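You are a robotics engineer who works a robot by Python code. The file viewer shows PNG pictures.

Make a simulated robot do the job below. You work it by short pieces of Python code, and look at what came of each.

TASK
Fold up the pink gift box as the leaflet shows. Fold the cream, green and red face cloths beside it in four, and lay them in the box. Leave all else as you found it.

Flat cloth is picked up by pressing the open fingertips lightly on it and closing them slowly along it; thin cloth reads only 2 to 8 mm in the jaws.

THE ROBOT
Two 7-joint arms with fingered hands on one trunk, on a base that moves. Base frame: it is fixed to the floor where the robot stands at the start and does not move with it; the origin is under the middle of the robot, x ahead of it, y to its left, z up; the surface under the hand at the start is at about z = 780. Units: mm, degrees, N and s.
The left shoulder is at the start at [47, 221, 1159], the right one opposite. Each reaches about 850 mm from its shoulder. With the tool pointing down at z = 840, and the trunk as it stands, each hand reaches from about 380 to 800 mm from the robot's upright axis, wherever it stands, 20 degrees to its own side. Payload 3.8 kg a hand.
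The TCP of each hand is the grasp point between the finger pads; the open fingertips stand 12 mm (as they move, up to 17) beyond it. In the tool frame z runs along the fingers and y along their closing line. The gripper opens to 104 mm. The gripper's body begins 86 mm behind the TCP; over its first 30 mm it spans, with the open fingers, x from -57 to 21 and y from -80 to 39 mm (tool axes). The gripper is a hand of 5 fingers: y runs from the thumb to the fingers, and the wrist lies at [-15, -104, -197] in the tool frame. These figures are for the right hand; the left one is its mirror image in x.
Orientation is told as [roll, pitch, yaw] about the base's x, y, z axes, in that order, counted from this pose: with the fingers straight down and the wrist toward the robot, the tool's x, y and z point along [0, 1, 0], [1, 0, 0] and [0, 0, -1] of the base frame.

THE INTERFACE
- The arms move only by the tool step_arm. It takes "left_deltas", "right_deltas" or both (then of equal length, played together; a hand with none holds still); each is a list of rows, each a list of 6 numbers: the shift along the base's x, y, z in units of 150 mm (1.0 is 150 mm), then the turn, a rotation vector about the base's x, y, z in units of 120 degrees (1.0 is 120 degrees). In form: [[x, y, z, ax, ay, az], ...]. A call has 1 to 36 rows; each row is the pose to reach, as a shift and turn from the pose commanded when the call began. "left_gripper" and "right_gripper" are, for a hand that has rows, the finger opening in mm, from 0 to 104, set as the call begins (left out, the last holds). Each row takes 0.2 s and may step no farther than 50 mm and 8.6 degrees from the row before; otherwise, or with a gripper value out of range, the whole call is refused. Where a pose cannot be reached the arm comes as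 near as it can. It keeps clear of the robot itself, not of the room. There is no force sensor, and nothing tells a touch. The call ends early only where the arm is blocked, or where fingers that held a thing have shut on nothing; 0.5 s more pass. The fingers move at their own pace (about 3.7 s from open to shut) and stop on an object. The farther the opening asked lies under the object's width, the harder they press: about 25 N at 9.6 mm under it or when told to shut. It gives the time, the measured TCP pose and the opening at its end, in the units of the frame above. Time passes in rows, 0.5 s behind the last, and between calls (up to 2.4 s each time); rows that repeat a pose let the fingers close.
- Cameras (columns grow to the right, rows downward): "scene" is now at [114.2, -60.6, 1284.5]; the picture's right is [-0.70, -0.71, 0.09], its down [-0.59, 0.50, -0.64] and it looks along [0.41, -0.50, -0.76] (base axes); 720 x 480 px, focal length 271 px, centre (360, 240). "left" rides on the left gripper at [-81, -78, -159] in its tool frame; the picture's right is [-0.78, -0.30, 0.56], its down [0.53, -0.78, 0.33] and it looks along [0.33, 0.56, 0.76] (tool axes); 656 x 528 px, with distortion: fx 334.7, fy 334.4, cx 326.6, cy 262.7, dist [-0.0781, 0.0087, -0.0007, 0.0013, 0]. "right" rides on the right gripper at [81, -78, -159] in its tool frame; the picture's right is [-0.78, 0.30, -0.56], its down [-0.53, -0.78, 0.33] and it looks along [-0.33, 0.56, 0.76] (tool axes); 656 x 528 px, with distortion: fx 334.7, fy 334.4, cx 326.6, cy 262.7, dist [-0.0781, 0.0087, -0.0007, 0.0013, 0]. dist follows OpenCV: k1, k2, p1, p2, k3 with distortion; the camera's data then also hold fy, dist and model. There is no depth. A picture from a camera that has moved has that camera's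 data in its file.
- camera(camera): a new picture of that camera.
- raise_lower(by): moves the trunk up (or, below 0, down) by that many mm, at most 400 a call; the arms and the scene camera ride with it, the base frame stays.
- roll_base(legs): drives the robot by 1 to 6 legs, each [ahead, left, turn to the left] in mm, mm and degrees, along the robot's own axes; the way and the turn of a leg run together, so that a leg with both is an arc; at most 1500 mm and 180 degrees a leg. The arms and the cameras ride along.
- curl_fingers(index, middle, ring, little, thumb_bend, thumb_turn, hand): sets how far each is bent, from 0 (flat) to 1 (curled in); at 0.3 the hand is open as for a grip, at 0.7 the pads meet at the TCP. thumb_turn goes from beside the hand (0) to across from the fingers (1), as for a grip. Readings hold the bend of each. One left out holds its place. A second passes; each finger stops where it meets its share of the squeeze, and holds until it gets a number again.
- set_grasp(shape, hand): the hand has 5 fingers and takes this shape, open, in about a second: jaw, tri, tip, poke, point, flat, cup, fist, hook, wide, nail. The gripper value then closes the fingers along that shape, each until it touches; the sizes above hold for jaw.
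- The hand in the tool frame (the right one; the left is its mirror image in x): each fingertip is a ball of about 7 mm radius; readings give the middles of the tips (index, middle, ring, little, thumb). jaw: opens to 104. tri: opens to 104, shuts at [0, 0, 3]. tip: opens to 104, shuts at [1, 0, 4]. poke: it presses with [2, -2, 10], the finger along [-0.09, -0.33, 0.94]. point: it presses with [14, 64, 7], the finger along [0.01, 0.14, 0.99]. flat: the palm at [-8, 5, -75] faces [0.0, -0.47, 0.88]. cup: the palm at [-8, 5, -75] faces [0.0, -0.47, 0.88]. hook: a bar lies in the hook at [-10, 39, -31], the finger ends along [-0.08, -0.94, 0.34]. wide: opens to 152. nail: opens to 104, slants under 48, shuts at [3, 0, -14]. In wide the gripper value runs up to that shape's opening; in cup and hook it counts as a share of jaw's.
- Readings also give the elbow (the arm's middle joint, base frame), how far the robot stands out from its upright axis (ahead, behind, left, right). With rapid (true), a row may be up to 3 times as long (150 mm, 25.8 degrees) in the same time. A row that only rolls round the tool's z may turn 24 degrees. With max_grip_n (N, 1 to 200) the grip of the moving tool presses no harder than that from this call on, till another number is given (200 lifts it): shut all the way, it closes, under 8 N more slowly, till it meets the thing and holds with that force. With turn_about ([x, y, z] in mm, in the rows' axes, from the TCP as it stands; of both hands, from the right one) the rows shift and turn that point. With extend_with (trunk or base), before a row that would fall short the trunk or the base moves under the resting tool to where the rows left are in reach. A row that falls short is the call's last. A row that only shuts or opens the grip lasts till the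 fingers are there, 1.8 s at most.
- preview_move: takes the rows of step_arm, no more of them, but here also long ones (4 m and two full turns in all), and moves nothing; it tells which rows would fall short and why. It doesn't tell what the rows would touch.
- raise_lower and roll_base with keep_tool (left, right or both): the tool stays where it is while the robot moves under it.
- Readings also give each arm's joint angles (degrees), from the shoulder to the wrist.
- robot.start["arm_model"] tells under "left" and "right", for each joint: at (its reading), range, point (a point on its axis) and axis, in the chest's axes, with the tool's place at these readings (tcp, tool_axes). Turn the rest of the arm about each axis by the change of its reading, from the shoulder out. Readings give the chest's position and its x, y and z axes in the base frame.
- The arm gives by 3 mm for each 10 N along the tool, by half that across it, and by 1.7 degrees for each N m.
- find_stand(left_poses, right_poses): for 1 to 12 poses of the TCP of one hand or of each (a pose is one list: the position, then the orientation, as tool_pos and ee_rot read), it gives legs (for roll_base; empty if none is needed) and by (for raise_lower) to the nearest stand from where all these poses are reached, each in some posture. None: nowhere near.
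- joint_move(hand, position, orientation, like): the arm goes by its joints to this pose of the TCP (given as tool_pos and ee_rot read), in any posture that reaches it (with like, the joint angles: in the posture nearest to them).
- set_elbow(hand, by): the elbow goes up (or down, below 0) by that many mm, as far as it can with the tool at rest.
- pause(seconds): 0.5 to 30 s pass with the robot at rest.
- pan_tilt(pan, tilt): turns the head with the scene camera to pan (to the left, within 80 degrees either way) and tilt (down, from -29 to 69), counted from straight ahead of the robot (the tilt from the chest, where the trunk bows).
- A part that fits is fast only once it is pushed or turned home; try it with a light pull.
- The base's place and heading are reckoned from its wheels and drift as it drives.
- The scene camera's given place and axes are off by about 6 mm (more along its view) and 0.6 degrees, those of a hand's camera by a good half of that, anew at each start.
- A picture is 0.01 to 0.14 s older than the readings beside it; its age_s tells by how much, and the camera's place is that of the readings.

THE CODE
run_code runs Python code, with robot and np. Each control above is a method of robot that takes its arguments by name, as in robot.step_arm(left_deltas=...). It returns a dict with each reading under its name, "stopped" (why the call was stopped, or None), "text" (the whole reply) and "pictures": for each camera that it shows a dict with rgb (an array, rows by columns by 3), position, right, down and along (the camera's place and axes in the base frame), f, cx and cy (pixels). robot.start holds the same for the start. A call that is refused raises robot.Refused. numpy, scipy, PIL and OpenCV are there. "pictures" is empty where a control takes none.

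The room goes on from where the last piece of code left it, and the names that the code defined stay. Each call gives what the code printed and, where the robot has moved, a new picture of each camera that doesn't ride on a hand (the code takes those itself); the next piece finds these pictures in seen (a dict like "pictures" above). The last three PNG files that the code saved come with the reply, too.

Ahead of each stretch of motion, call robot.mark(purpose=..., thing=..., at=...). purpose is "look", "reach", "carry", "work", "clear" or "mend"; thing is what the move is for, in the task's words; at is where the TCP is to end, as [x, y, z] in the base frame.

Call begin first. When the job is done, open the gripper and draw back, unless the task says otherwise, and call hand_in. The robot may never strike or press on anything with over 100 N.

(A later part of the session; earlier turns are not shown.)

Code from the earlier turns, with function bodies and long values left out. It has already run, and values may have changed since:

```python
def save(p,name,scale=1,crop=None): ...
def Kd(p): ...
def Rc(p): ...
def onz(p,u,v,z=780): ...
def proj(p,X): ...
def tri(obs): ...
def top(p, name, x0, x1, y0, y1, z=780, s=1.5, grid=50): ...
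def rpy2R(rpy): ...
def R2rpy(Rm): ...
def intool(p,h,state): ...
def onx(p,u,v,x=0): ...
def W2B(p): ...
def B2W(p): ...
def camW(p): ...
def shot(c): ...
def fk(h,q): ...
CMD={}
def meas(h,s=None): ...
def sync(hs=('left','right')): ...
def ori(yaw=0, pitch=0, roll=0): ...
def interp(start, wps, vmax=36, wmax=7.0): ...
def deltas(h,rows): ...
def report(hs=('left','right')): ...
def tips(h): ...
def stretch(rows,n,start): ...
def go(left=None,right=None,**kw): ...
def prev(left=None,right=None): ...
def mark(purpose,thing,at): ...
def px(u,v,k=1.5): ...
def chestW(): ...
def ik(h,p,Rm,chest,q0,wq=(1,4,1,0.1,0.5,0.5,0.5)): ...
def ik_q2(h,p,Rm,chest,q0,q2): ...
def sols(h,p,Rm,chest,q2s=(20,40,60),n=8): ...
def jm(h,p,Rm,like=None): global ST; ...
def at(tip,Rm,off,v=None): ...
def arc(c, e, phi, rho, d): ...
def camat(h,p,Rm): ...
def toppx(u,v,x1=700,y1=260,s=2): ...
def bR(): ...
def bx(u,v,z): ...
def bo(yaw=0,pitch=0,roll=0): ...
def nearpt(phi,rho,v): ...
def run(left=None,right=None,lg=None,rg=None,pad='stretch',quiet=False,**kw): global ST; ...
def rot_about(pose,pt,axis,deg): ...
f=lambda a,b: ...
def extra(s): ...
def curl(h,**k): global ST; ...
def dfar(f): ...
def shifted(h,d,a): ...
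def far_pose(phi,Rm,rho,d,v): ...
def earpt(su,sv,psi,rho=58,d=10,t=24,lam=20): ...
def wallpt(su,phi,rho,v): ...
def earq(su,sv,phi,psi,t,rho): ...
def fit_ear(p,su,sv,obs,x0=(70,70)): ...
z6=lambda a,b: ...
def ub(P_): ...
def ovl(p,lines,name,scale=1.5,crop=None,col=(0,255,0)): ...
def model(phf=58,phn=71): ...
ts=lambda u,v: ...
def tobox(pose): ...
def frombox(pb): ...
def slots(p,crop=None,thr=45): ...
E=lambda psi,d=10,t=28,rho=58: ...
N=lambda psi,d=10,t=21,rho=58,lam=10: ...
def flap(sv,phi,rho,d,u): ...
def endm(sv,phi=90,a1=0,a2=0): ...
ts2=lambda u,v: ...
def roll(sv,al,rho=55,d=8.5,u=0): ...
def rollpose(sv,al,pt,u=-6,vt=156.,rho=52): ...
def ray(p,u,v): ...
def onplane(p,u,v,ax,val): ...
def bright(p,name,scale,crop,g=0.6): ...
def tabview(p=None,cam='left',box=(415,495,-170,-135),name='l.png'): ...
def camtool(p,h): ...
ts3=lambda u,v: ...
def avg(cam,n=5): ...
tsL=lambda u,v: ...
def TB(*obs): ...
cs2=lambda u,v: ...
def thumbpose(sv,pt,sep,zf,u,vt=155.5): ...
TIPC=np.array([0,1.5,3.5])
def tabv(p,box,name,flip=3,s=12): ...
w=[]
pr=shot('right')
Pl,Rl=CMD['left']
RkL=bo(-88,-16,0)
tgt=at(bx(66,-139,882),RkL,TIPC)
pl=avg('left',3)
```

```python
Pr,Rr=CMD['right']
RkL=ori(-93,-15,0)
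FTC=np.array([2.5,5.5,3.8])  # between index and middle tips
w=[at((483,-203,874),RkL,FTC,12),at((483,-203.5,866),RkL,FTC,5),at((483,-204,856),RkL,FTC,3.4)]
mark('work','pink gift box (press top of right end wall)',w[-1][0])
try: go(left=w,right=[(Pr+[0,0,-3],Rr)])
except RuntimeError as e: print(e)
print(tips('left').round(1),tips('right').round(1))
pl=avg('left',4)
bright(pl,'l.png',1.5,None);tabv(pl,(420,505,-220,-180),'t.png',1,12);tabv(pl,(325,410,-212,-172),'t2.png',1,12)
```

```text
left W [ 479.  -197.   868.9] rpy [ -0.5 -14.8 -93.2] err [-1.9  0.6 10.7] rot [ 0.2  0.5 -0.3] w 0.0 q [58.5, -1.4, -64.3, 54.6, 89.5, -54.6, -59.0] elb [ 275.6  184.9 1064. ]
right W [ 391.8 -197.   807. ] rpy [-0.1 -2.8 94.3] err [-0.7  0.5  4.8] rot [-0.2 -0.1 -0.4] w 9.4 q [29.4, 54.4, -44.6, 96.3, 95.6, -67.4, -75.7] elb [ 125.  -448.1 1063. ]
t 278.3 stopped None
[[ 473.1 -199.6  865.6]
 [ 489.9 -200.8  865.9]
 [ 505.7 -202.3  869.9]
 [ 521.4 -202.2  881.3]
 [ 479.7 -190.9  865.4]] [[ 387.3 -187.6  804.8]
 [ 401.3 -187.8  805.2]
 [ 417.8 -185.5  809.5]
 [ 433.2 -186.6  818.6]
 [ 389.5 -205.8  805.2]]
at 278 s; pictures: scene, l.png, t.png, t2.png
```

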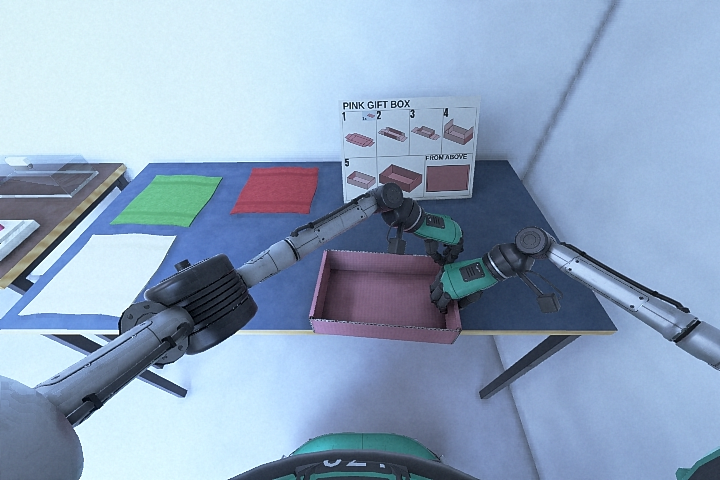

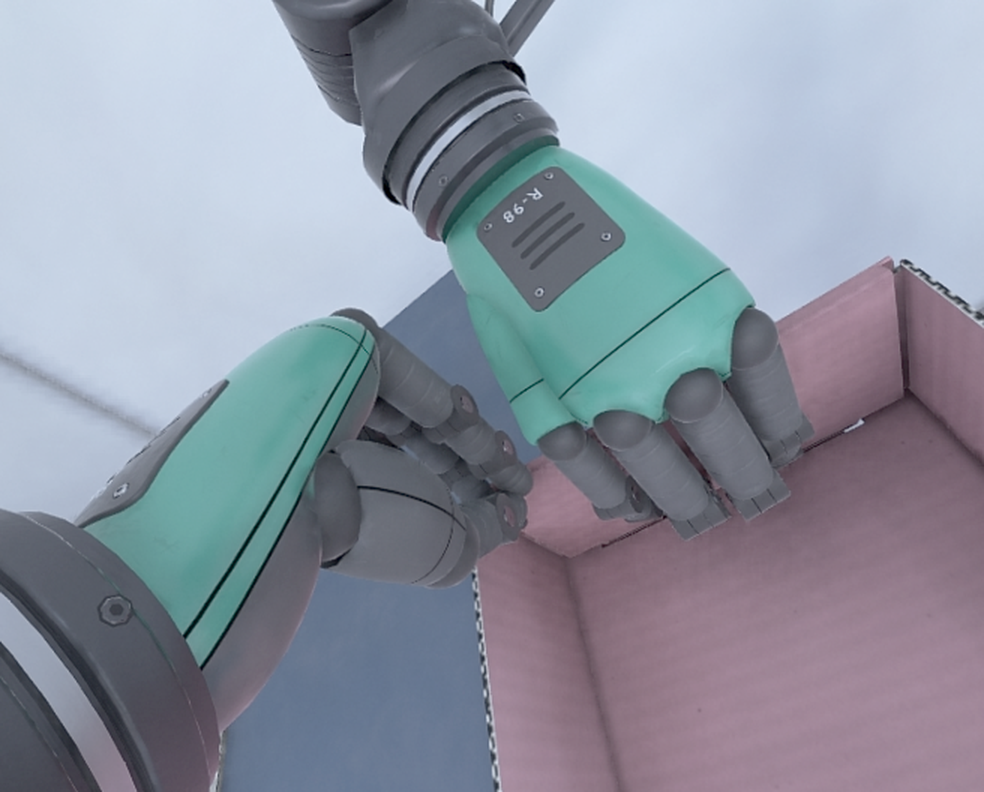

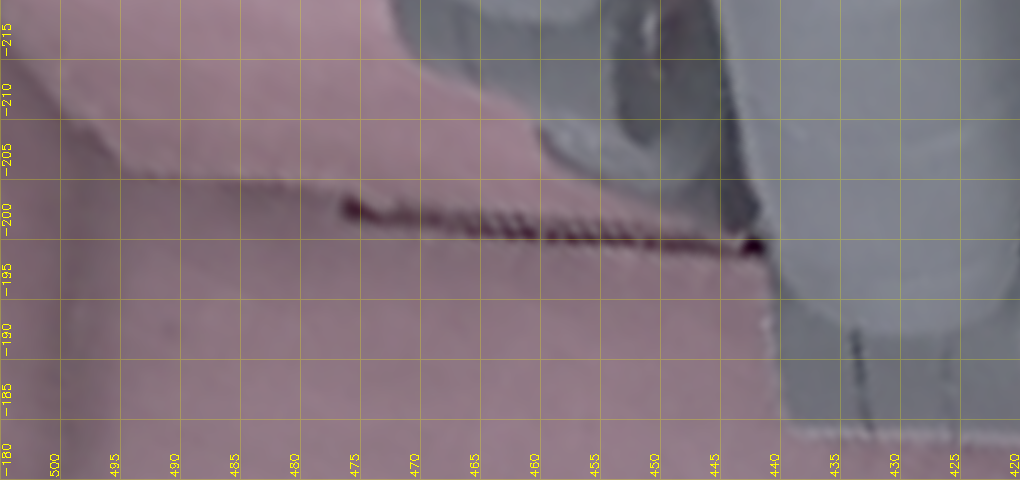

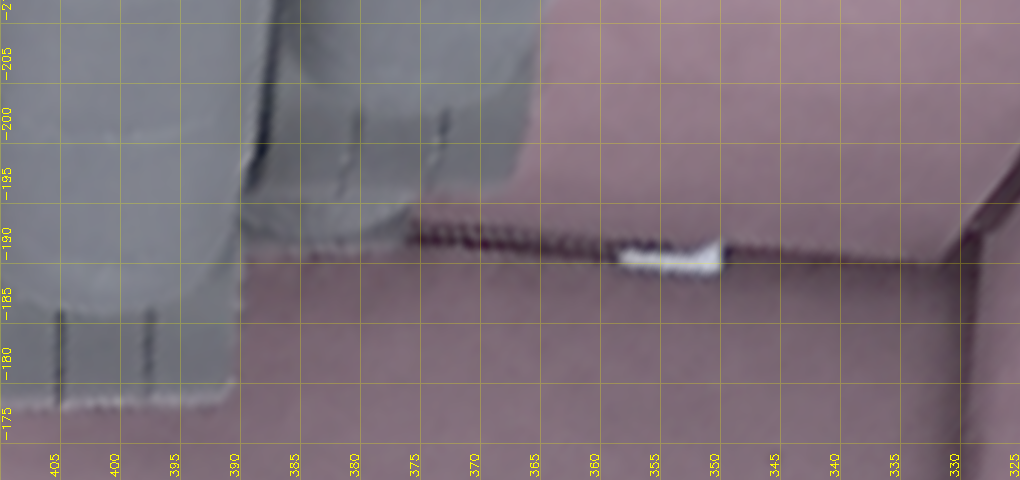

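```python
Pr,Rr=CMD['right'];Pl,Rl=CMD['left']
try: go(left=[(Pl+[0,-1.5,-3],Rl,1.2)],right=[(Pr+[0,0,-2],Rr)],max_grip_n=10)
except RuntimeError as e: print(e)
print(tips('left').round(1),tips('right').round(1))
pl=avg('left',4);pr=shot('right')
save(pr,'r.png',4,(150,130,360,320));tabv(pl,(420,505,-220,-180),'t.png',1,12);tabv(pl,(325,410,-212,-172),'t2.png',1,12)
```

```text
left W [ 479.  -198.2  867.7] rpy [ -0.5 -14.9 -93.3] err [-1.8  0.9 12.5] rot [ 0.1  0.5 -0.4] w 0.0 q [60.2, -1.1, -67.9, 53.9, 93.5, -52.7, -59.6] elb [ 279.4  186.3 1070.9]
right W [ 391.8 -196.1  805.3] rpy [-0.1 -2.9 94.3] err [-0.6  1.4  5.1] rot [-0.1 -0.1 -0.4] w 10.8 q [29.2, 54.3, -44.6, 96.0, 95.6, -67.1, -76.0] elb [ 124.6 -447.4 1062.9]
t 279.5 stopped None
[[ 473.9 -201.1  865. ]
 [ 490.7 -201.6  863.6]
 [ 505.7 -203.5  868.7]
 [ 521.5 -203.4  880.1]
 [ 479.7 -192.1  864.2]] [[ 385.9 -187.3  803.2]
 [ 402.  -187.1  804.9]
 [ 418.3 -183.5  807. ]
 [ 433.2 -185.8  817. ]
 [ 390.4 -207.2  802.5]]
at 280 s; pictures: scene, r.png, t.png, t2.png
```

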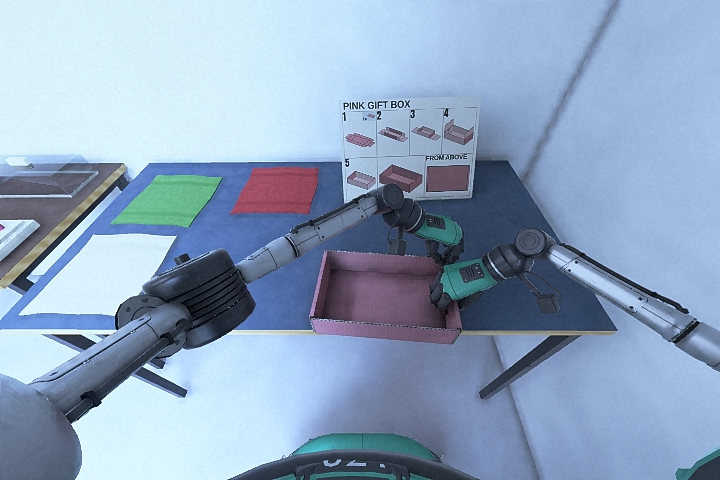

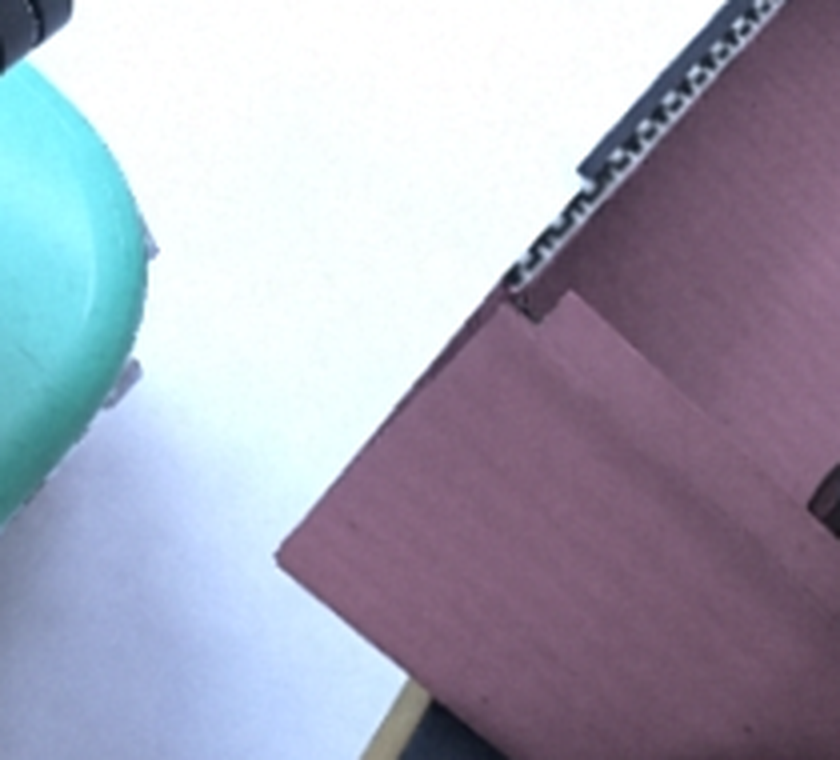

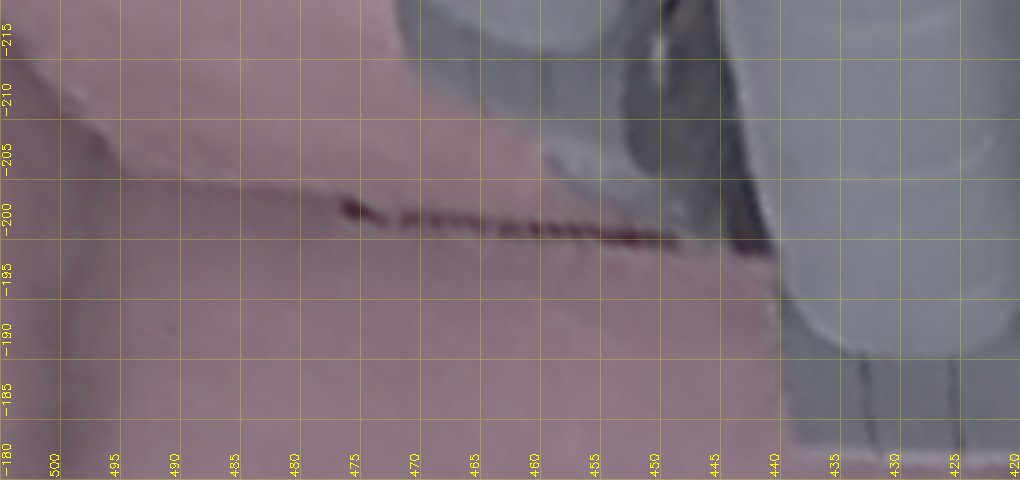

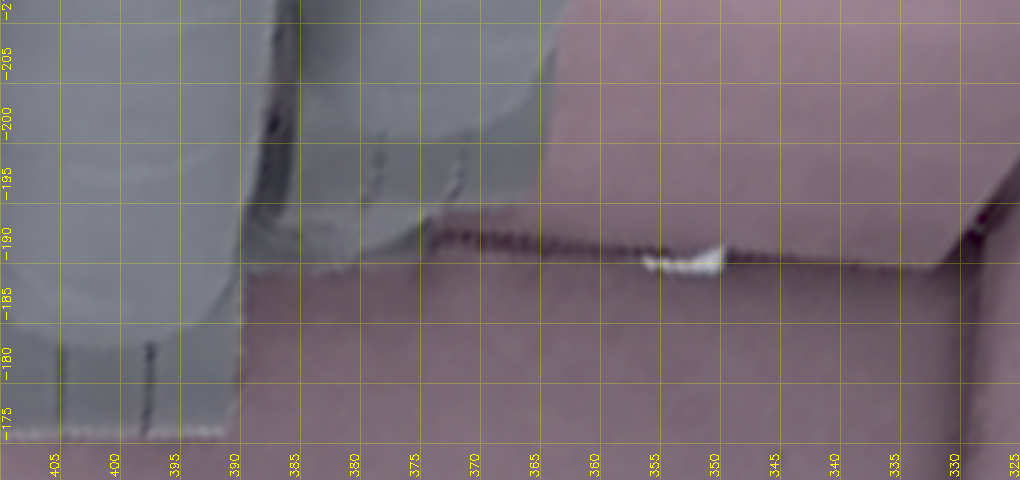

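```python
Pr,Rr=CMD['right']
mark('clear','pink gift box (right end wall)',Pr+[0,2,8])
try: go(right=[(Pr+[0,1,3],Rr),(Pr+[0,1,6],Rr),(Pr+[0,1,7],Rr),(Pr+[0,1,8],Rr)],rg=34)
except RuntimeError as e: print(e)
report(['left']);print(tips('left').round(1),tips('right').round(1))
pl=avg('left',4);pr=shot('right')
bright(pl,'l.png',1.5,None);tabv(pl,(420,505,-220,-180),'t.png',1,12);tabv(pl,(325,410,-212,-172),'t2.png',1,12)
```

```text
right W [ 392.5 -196.7  808.2] rpy [ 0.1 -2.9 94.3] err [ 0.1 -0.2  0. ] rot [-0.1  0.1 -0.4] w 34.3 q [29.5, 54.4, -44.5, 96.3, 95.6, -67.6, -75.5] elb [ 125.8 -447.8 1064.1]
t 281.4 stopped None
left W [ 480.3 -199.2  867.7] rpy [ -0.4 -14.9 -93.2] err [-0.5 -0.1 12.5] rot [ 0.1  0.4 -0.3] w 0.0 q [60.3, -1.1, -67.9, 54.0, 93.4, -52.6, -59.5] elb [ 280.6  186.  1071. ]
t 281.4 stopped None
[[ 472.8 -200.4  864.7]
 [ 492.  -202.6  863.6]
 [ 507.  -204.5  868.7]
 [ 522.7 -204.4  880.1]
 [ 481.7 -191.2  864.3]] [[ 384.2 -173.1  805.4]
 [ 401.7 -171.8  806. ]
 [ 417.4 -170.   808.7]
 [ 432.8 -168.1  822. ]
 [ 394.4 -221.3  803.4]]
at 281 s; pictures: scene, l.png, t.png, t2.png
```

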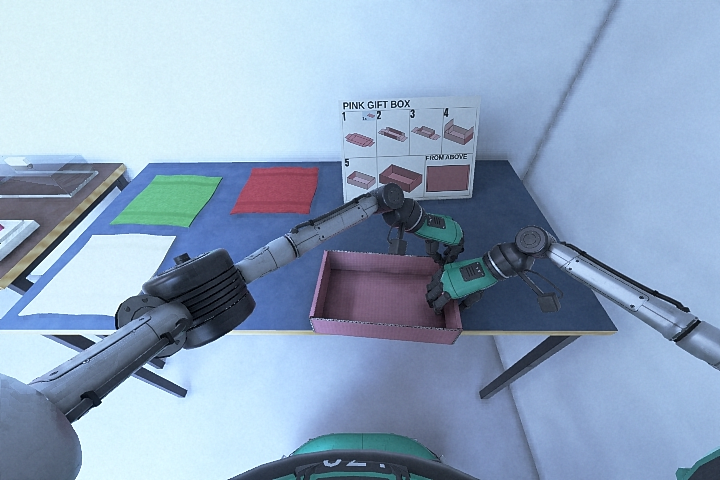

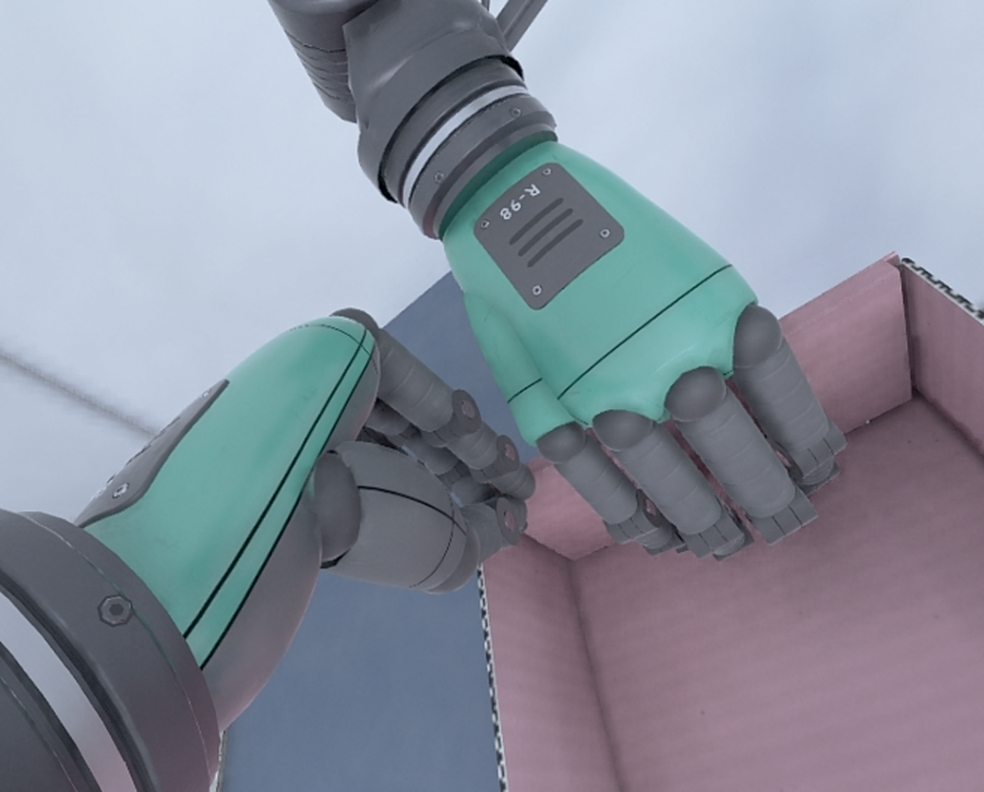

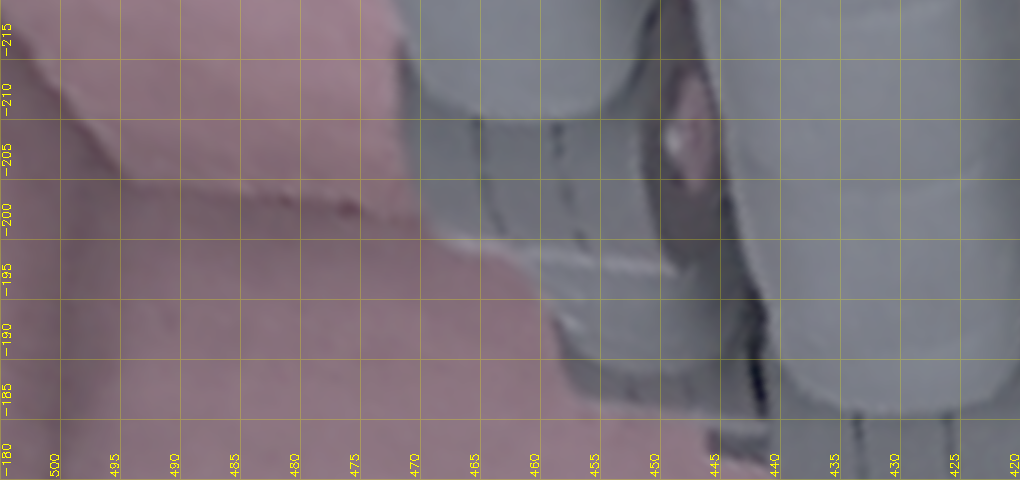

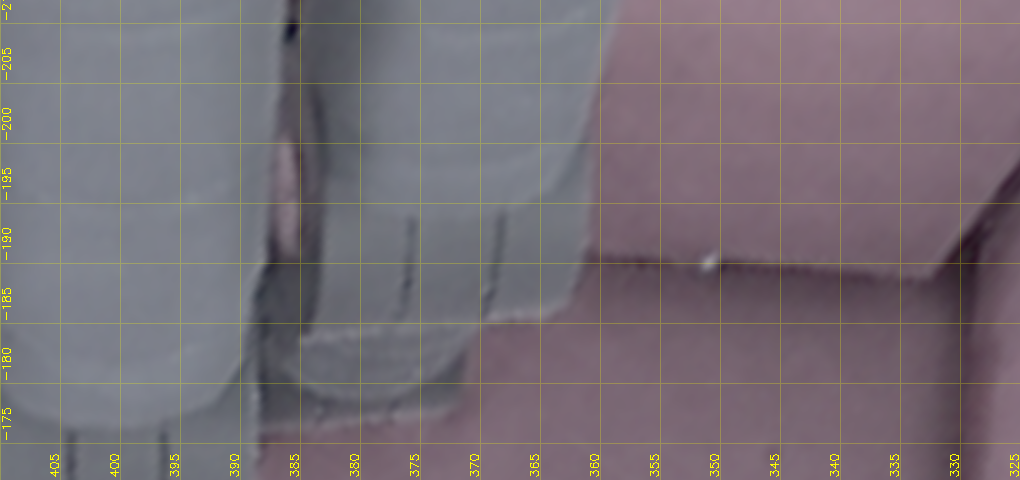

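```python
Pr,Rr=CMD['right'];Pl,Rl=CMD['left']
mark('clear','pink gift box (right end wall)',(470,40,930))
go(left=[(Pl+[0,0,36],Rl,18),(np.array([470,-60,925.]),ori(-70,-15,0)),(np.array([465,60,935.]),ori(-45,-15,0))],right=[(Pr,Rr)]*3+[(Pr+[0,1,0],Rr)],lg=50,quiet=True,pad='hold')
pr=avg('right',3);pl=avg('left',3);ps=shot('scene')
print(tips('right').round(1))
bright(pl,'l.png',1.5,None);bright(pr,'r.png',1.5,None);save(ps,'s.png',3,(260,200,520,380))
```

```text
[[ 384.4 -172.8  805.2]
 [ 401.9 -171.5  805.8]
 [ 417.6 -169.7  808.5]
 [ 433.1 -167.8  821.8]
 [ 394.6 -221.1  803.2]]
at 285 s; pictures: scene, l.png, r.png, s.png
```

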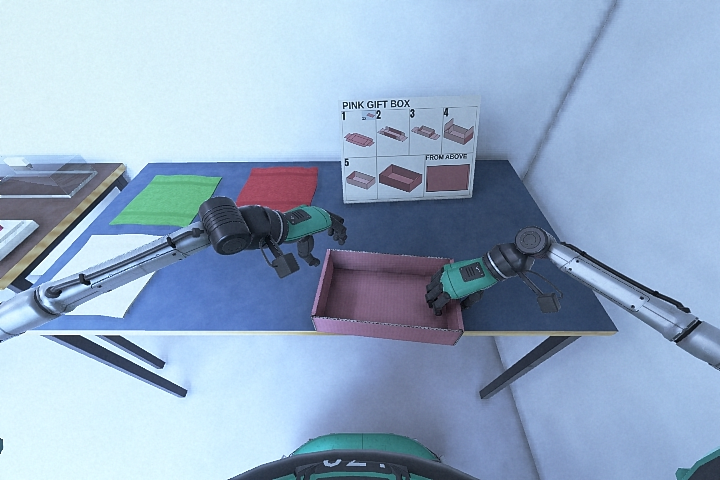

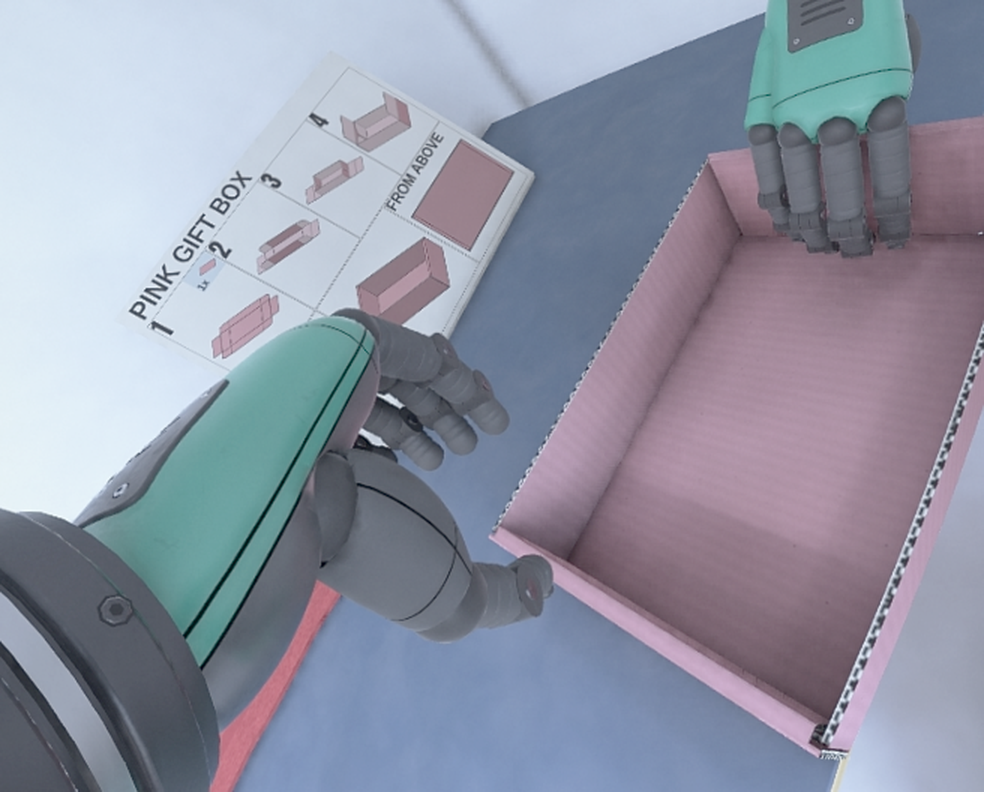

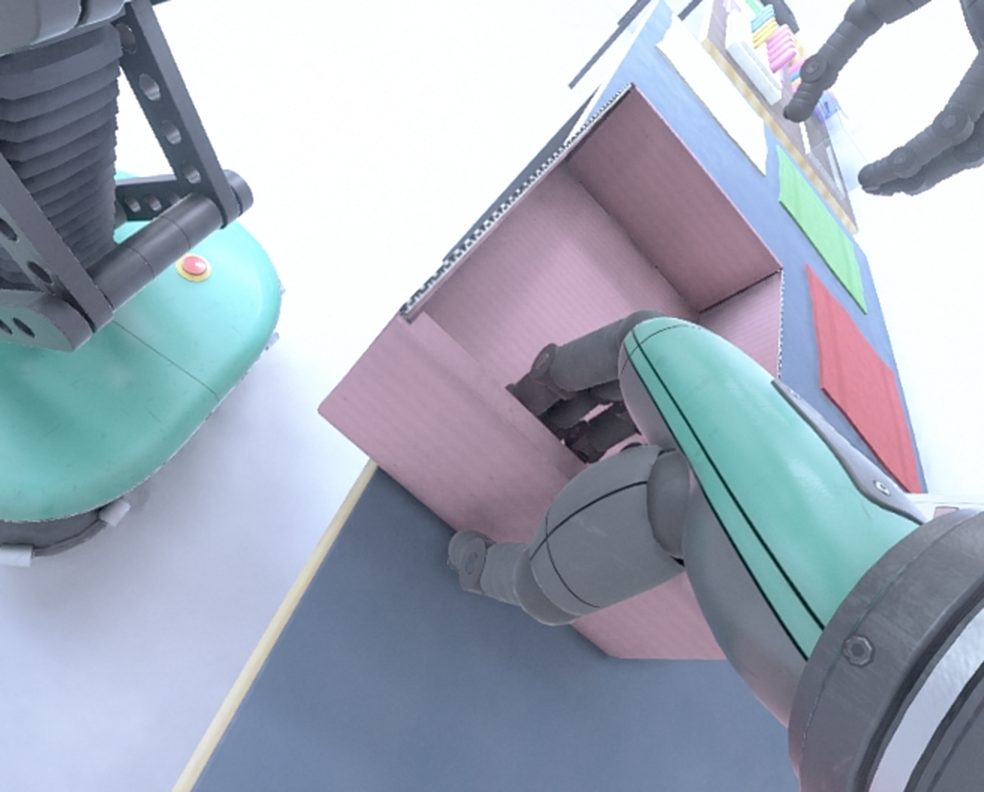

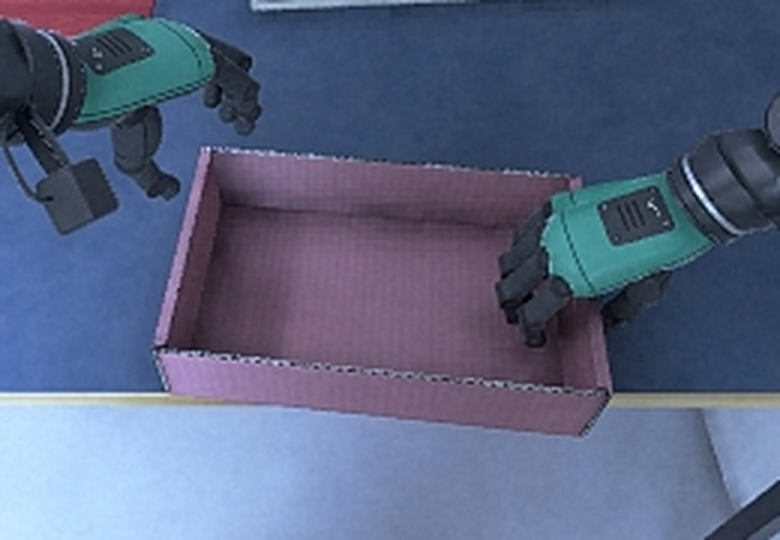

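```python
import inspect
ps=avg('scene',4);pl=avg('left',3);pr=avg('right',3)
save(ps,'s.png',1.5);save(pl,'l.png',1.3);save(pr,'r.png',1.3)
print(ps['position'],ps['along'])
report()
```

```text
[ 115.3   -1.1 1351.5] [ 0.7 -0.  -0.7]
left W [465.1  61.  935. ] rpy [ -0.5 -14.  -45.1] err [ 0.1  1.  -0. ] rot [ 0.4  1.  -0.2] w 51.1 q [47.4, 54.5, -60.3, 119.8, 49.2, -44.0, 18.6] elb [ 175.   442.7 1094.9]
right W [ 392.8 -196.4  808. ] rpy [ 0.2 -2.9 94.3] err [ 0.3 -0.9 -0.2] rot [-0.1  0.2 -0.4] w 34.3 q [29.3, 54.5, -44.5, 96.7, 95.5, -67.5, -75.3] elb [ 125.2 -448.3 1064. ]
t 284.7 stopped None
at 285 s; pictures: s.png, l.png, r.png
```

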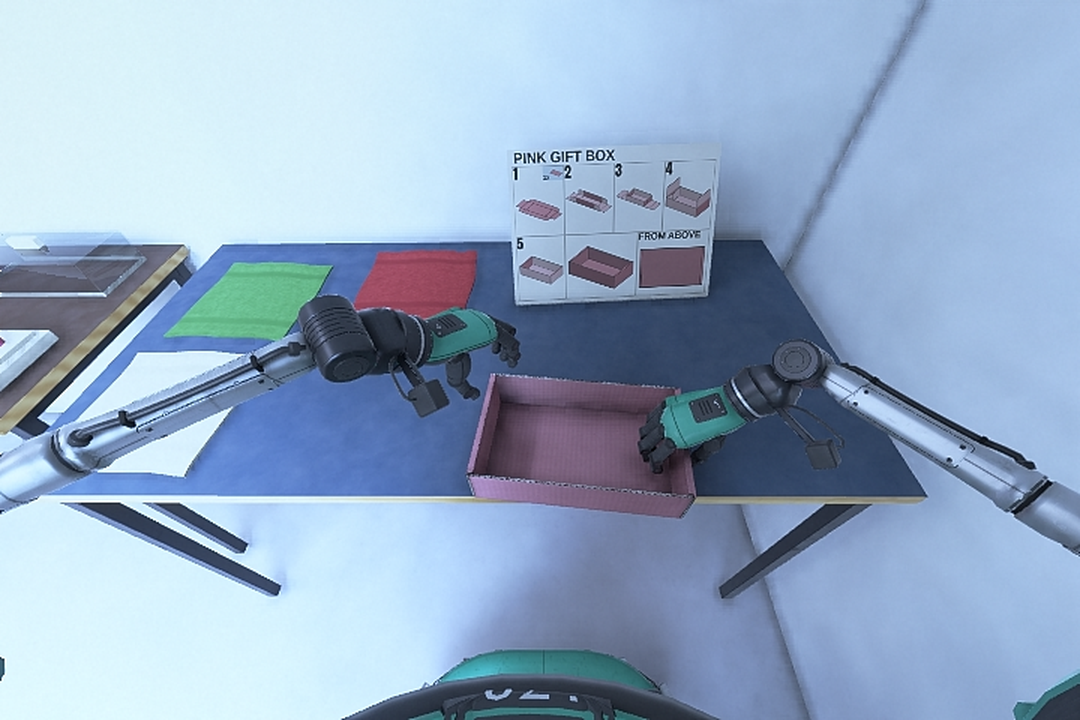

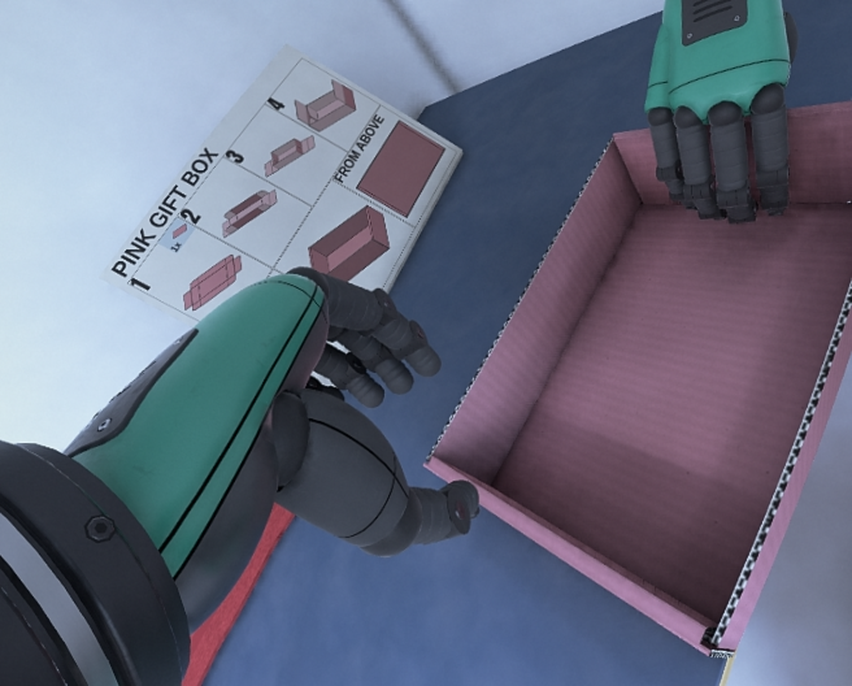

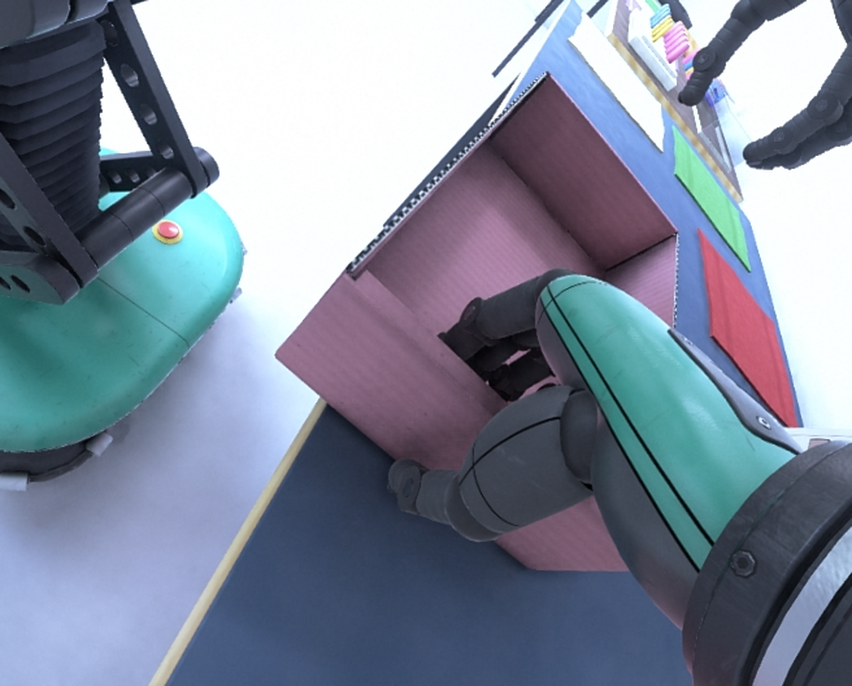

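```python
np.set_printoptions(precision=1,suppress=True)
for n,(u,v) in dict(nl=(468.5,474),nr=(695,495),fl=(491,373),fr=(680,388)).items():
    print(n,onz(ps,*px(u,v),857))
for n,(u,v) in dict(nlb=(472,496),nrb=(682,518)).items():
    print(n,onz(ps,*px(u,v),780))
print(tips('right'))
top(ps,'t.png',300,700,-300,200,z=857,s=2)
top(ps,'t2.png',330,1080,-50,900,z=780,s=1.1)
```

```text
nl [361.2  90.7 857. ]
nr [ 330.3 -197.9  857. ]
fl [533.9  73.9 857. ]
fr [ 501.1 -219.8  857. ]
nlb [365.   96.2 780. ]
nrb [ 330.6 -201.6  780. ]
[[ 384.4 -172.8  805.2]
 [ 401.9 -171.5  805.8]
 [ 417.6 -169.7  808.5]
 [ 433.1 -167.8  821.8]
 [ 394.6 -221.1  803.2]]
at 285 s; pictures: t.png, t2.png
```

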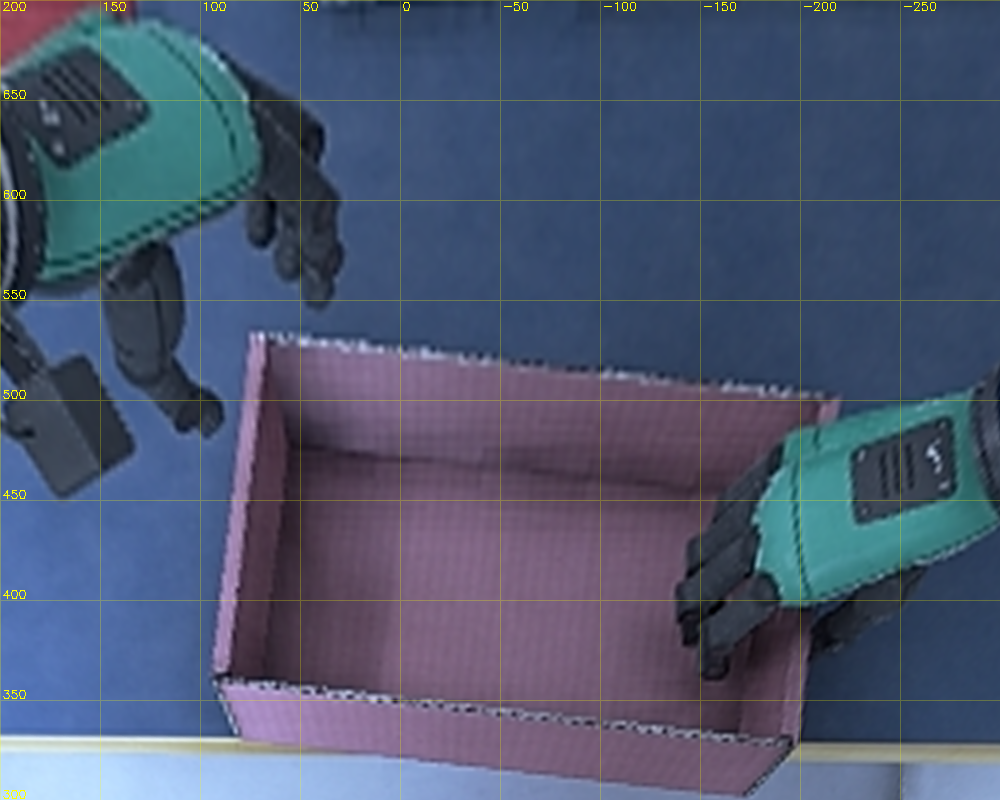

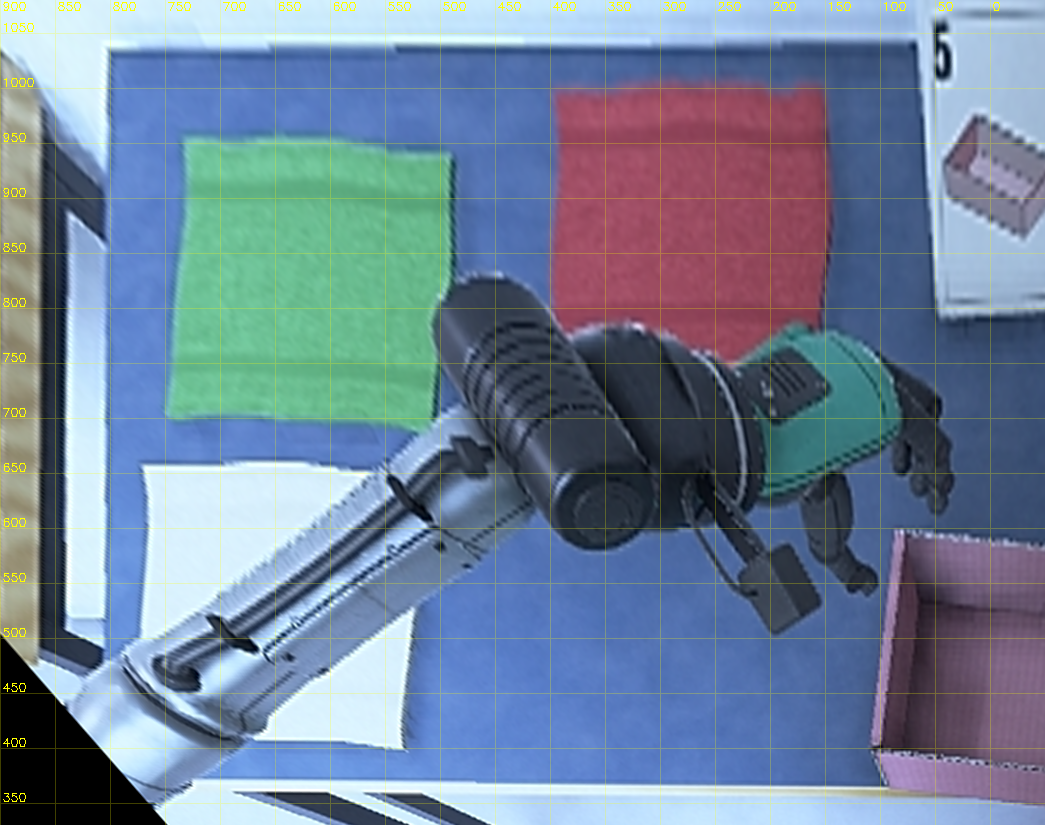

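```python
p0,Ra=CMD['right']
mark('reach','pink gift box',p0+[0,-3,0])
go(right=[(p0+[0,-1,0],Ra),(p0+[0,-2,0],Ra),(p0+[0,-3,0],Ra),(p0+[0,-3,0],Ra),(p0+[0,-3,0],Ra)],rg=0,max_grip_n=12)
p1=np.array([461.,-196,808.2])
mark('carry','pink gift box',p1)
go(right=[(p1,ori(99,-3),12)])
ps=avg('scene',3);save(ps,'s.png',1.5);top(ps,'t.png',300,700,-300,200,z=857,s=2)
```

```text
right W [ 392.3 -198.9  808.8] rpy [ 0.2 -2.9 94.3] err [-0.2 -0.4  0.6] rot [-0.1  0.2 -0.4] w 6.4 q [29.2, 54.9, -44.2, 96.8, 95.8, -67.6, -75.5] elb [ 124.4 -449.6 1065. ]
t 286.2 stopped None
right W [ 461.2 -196.7  807.8] rpy [ 0.2 -3.1 99. ] err [ 0.2 -0.7 -0.4] rot [0.1 0.2 0. ] w 4.5 q [41.2, 42.0, -46.3, 76.4, 94.3, -77.7, -84.6] elb [ 182.9 -402.5 1052. ]
t 287.8 stopped None
at 288 s; pictures: scene, s.png, t.png
```

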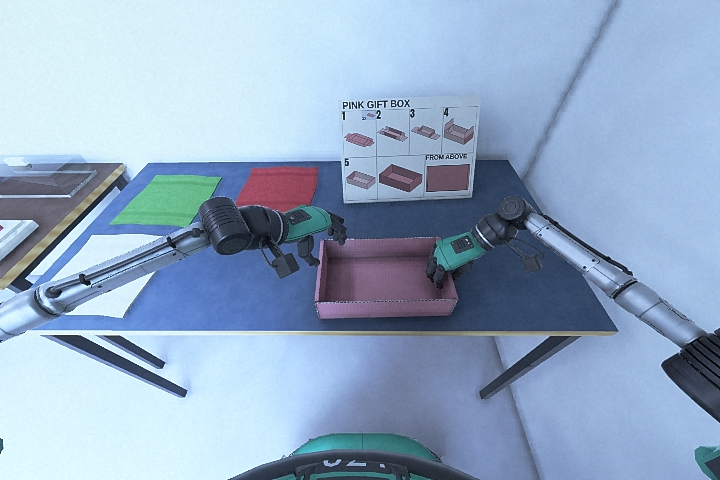

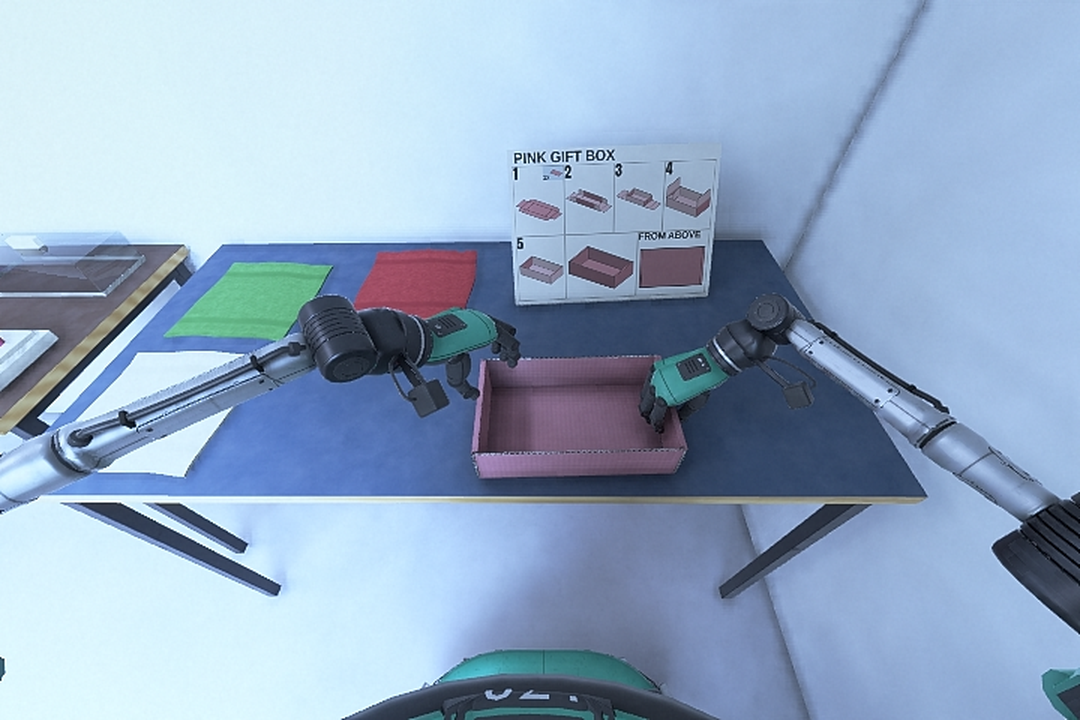

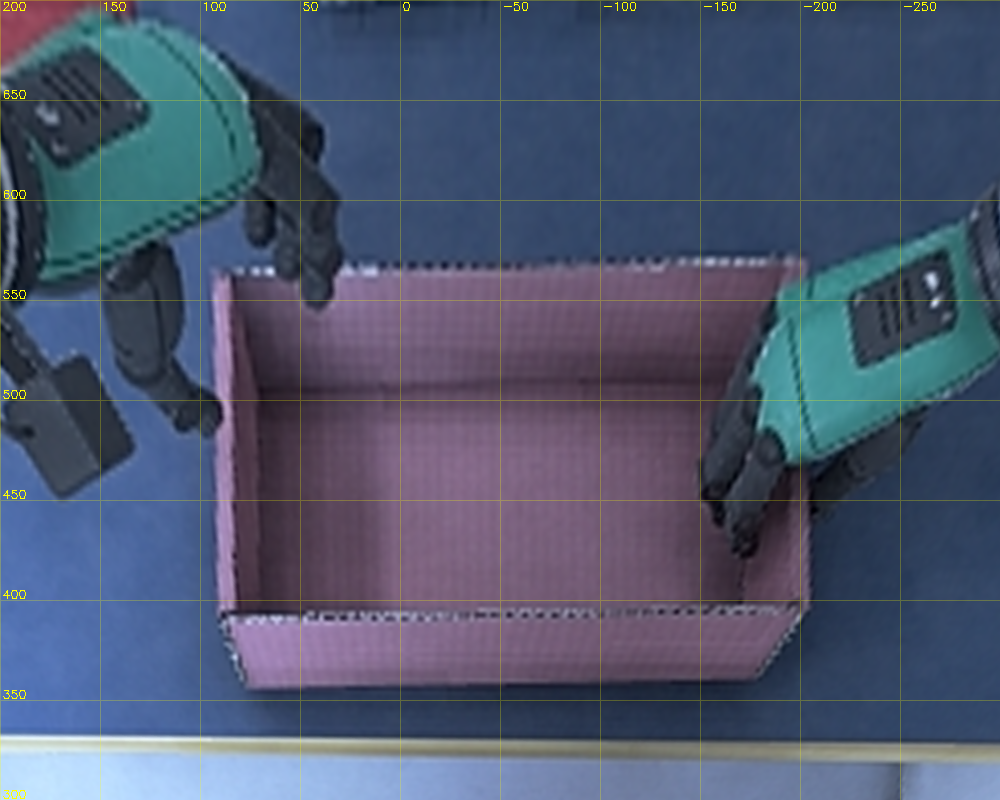

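```python
p0,Ra=CMD['right']
mark('clear','pink gift box',[440,-130,905])
go(right=[(p0+[0,0,1],Ra),(p0+[0,0,2],Ra),(p0+[0,0,3],Ra),(p0+[0,0,4],Ra),(p0+[0,0,5],Ra),(p0+[0,0,80],Ra,20),([450,-170,905],ori(75,-3))],rg=40)
ps=avg('scene',3);save(ps,'s.png',1.5);pl=avg('left',3);save(pl,'l.png',1.3)
mark('look','face cloths',[450,-170,905])
ST=robot.pan_tilt(pan=65,tilt=58)
ps2=avg('scene',3);save(ps2,'s2.png',1.5)
```

```text
right W [ 449.7 -170.8  905.1] rpy [ 0.3 -3.  74.9] err [-0.3 -0.8  0.1] rot [ 0.1  0.3 -0.1] w 38.0 q [37.9, 54.2, -41.4, 103.4, 89.1, -65.5, -45.7] elb [ 148.9 -447.8 1082.2]
t 291.0 stopped None
at 293 s; pictures: scene, s.png, l.png, s2.png
```

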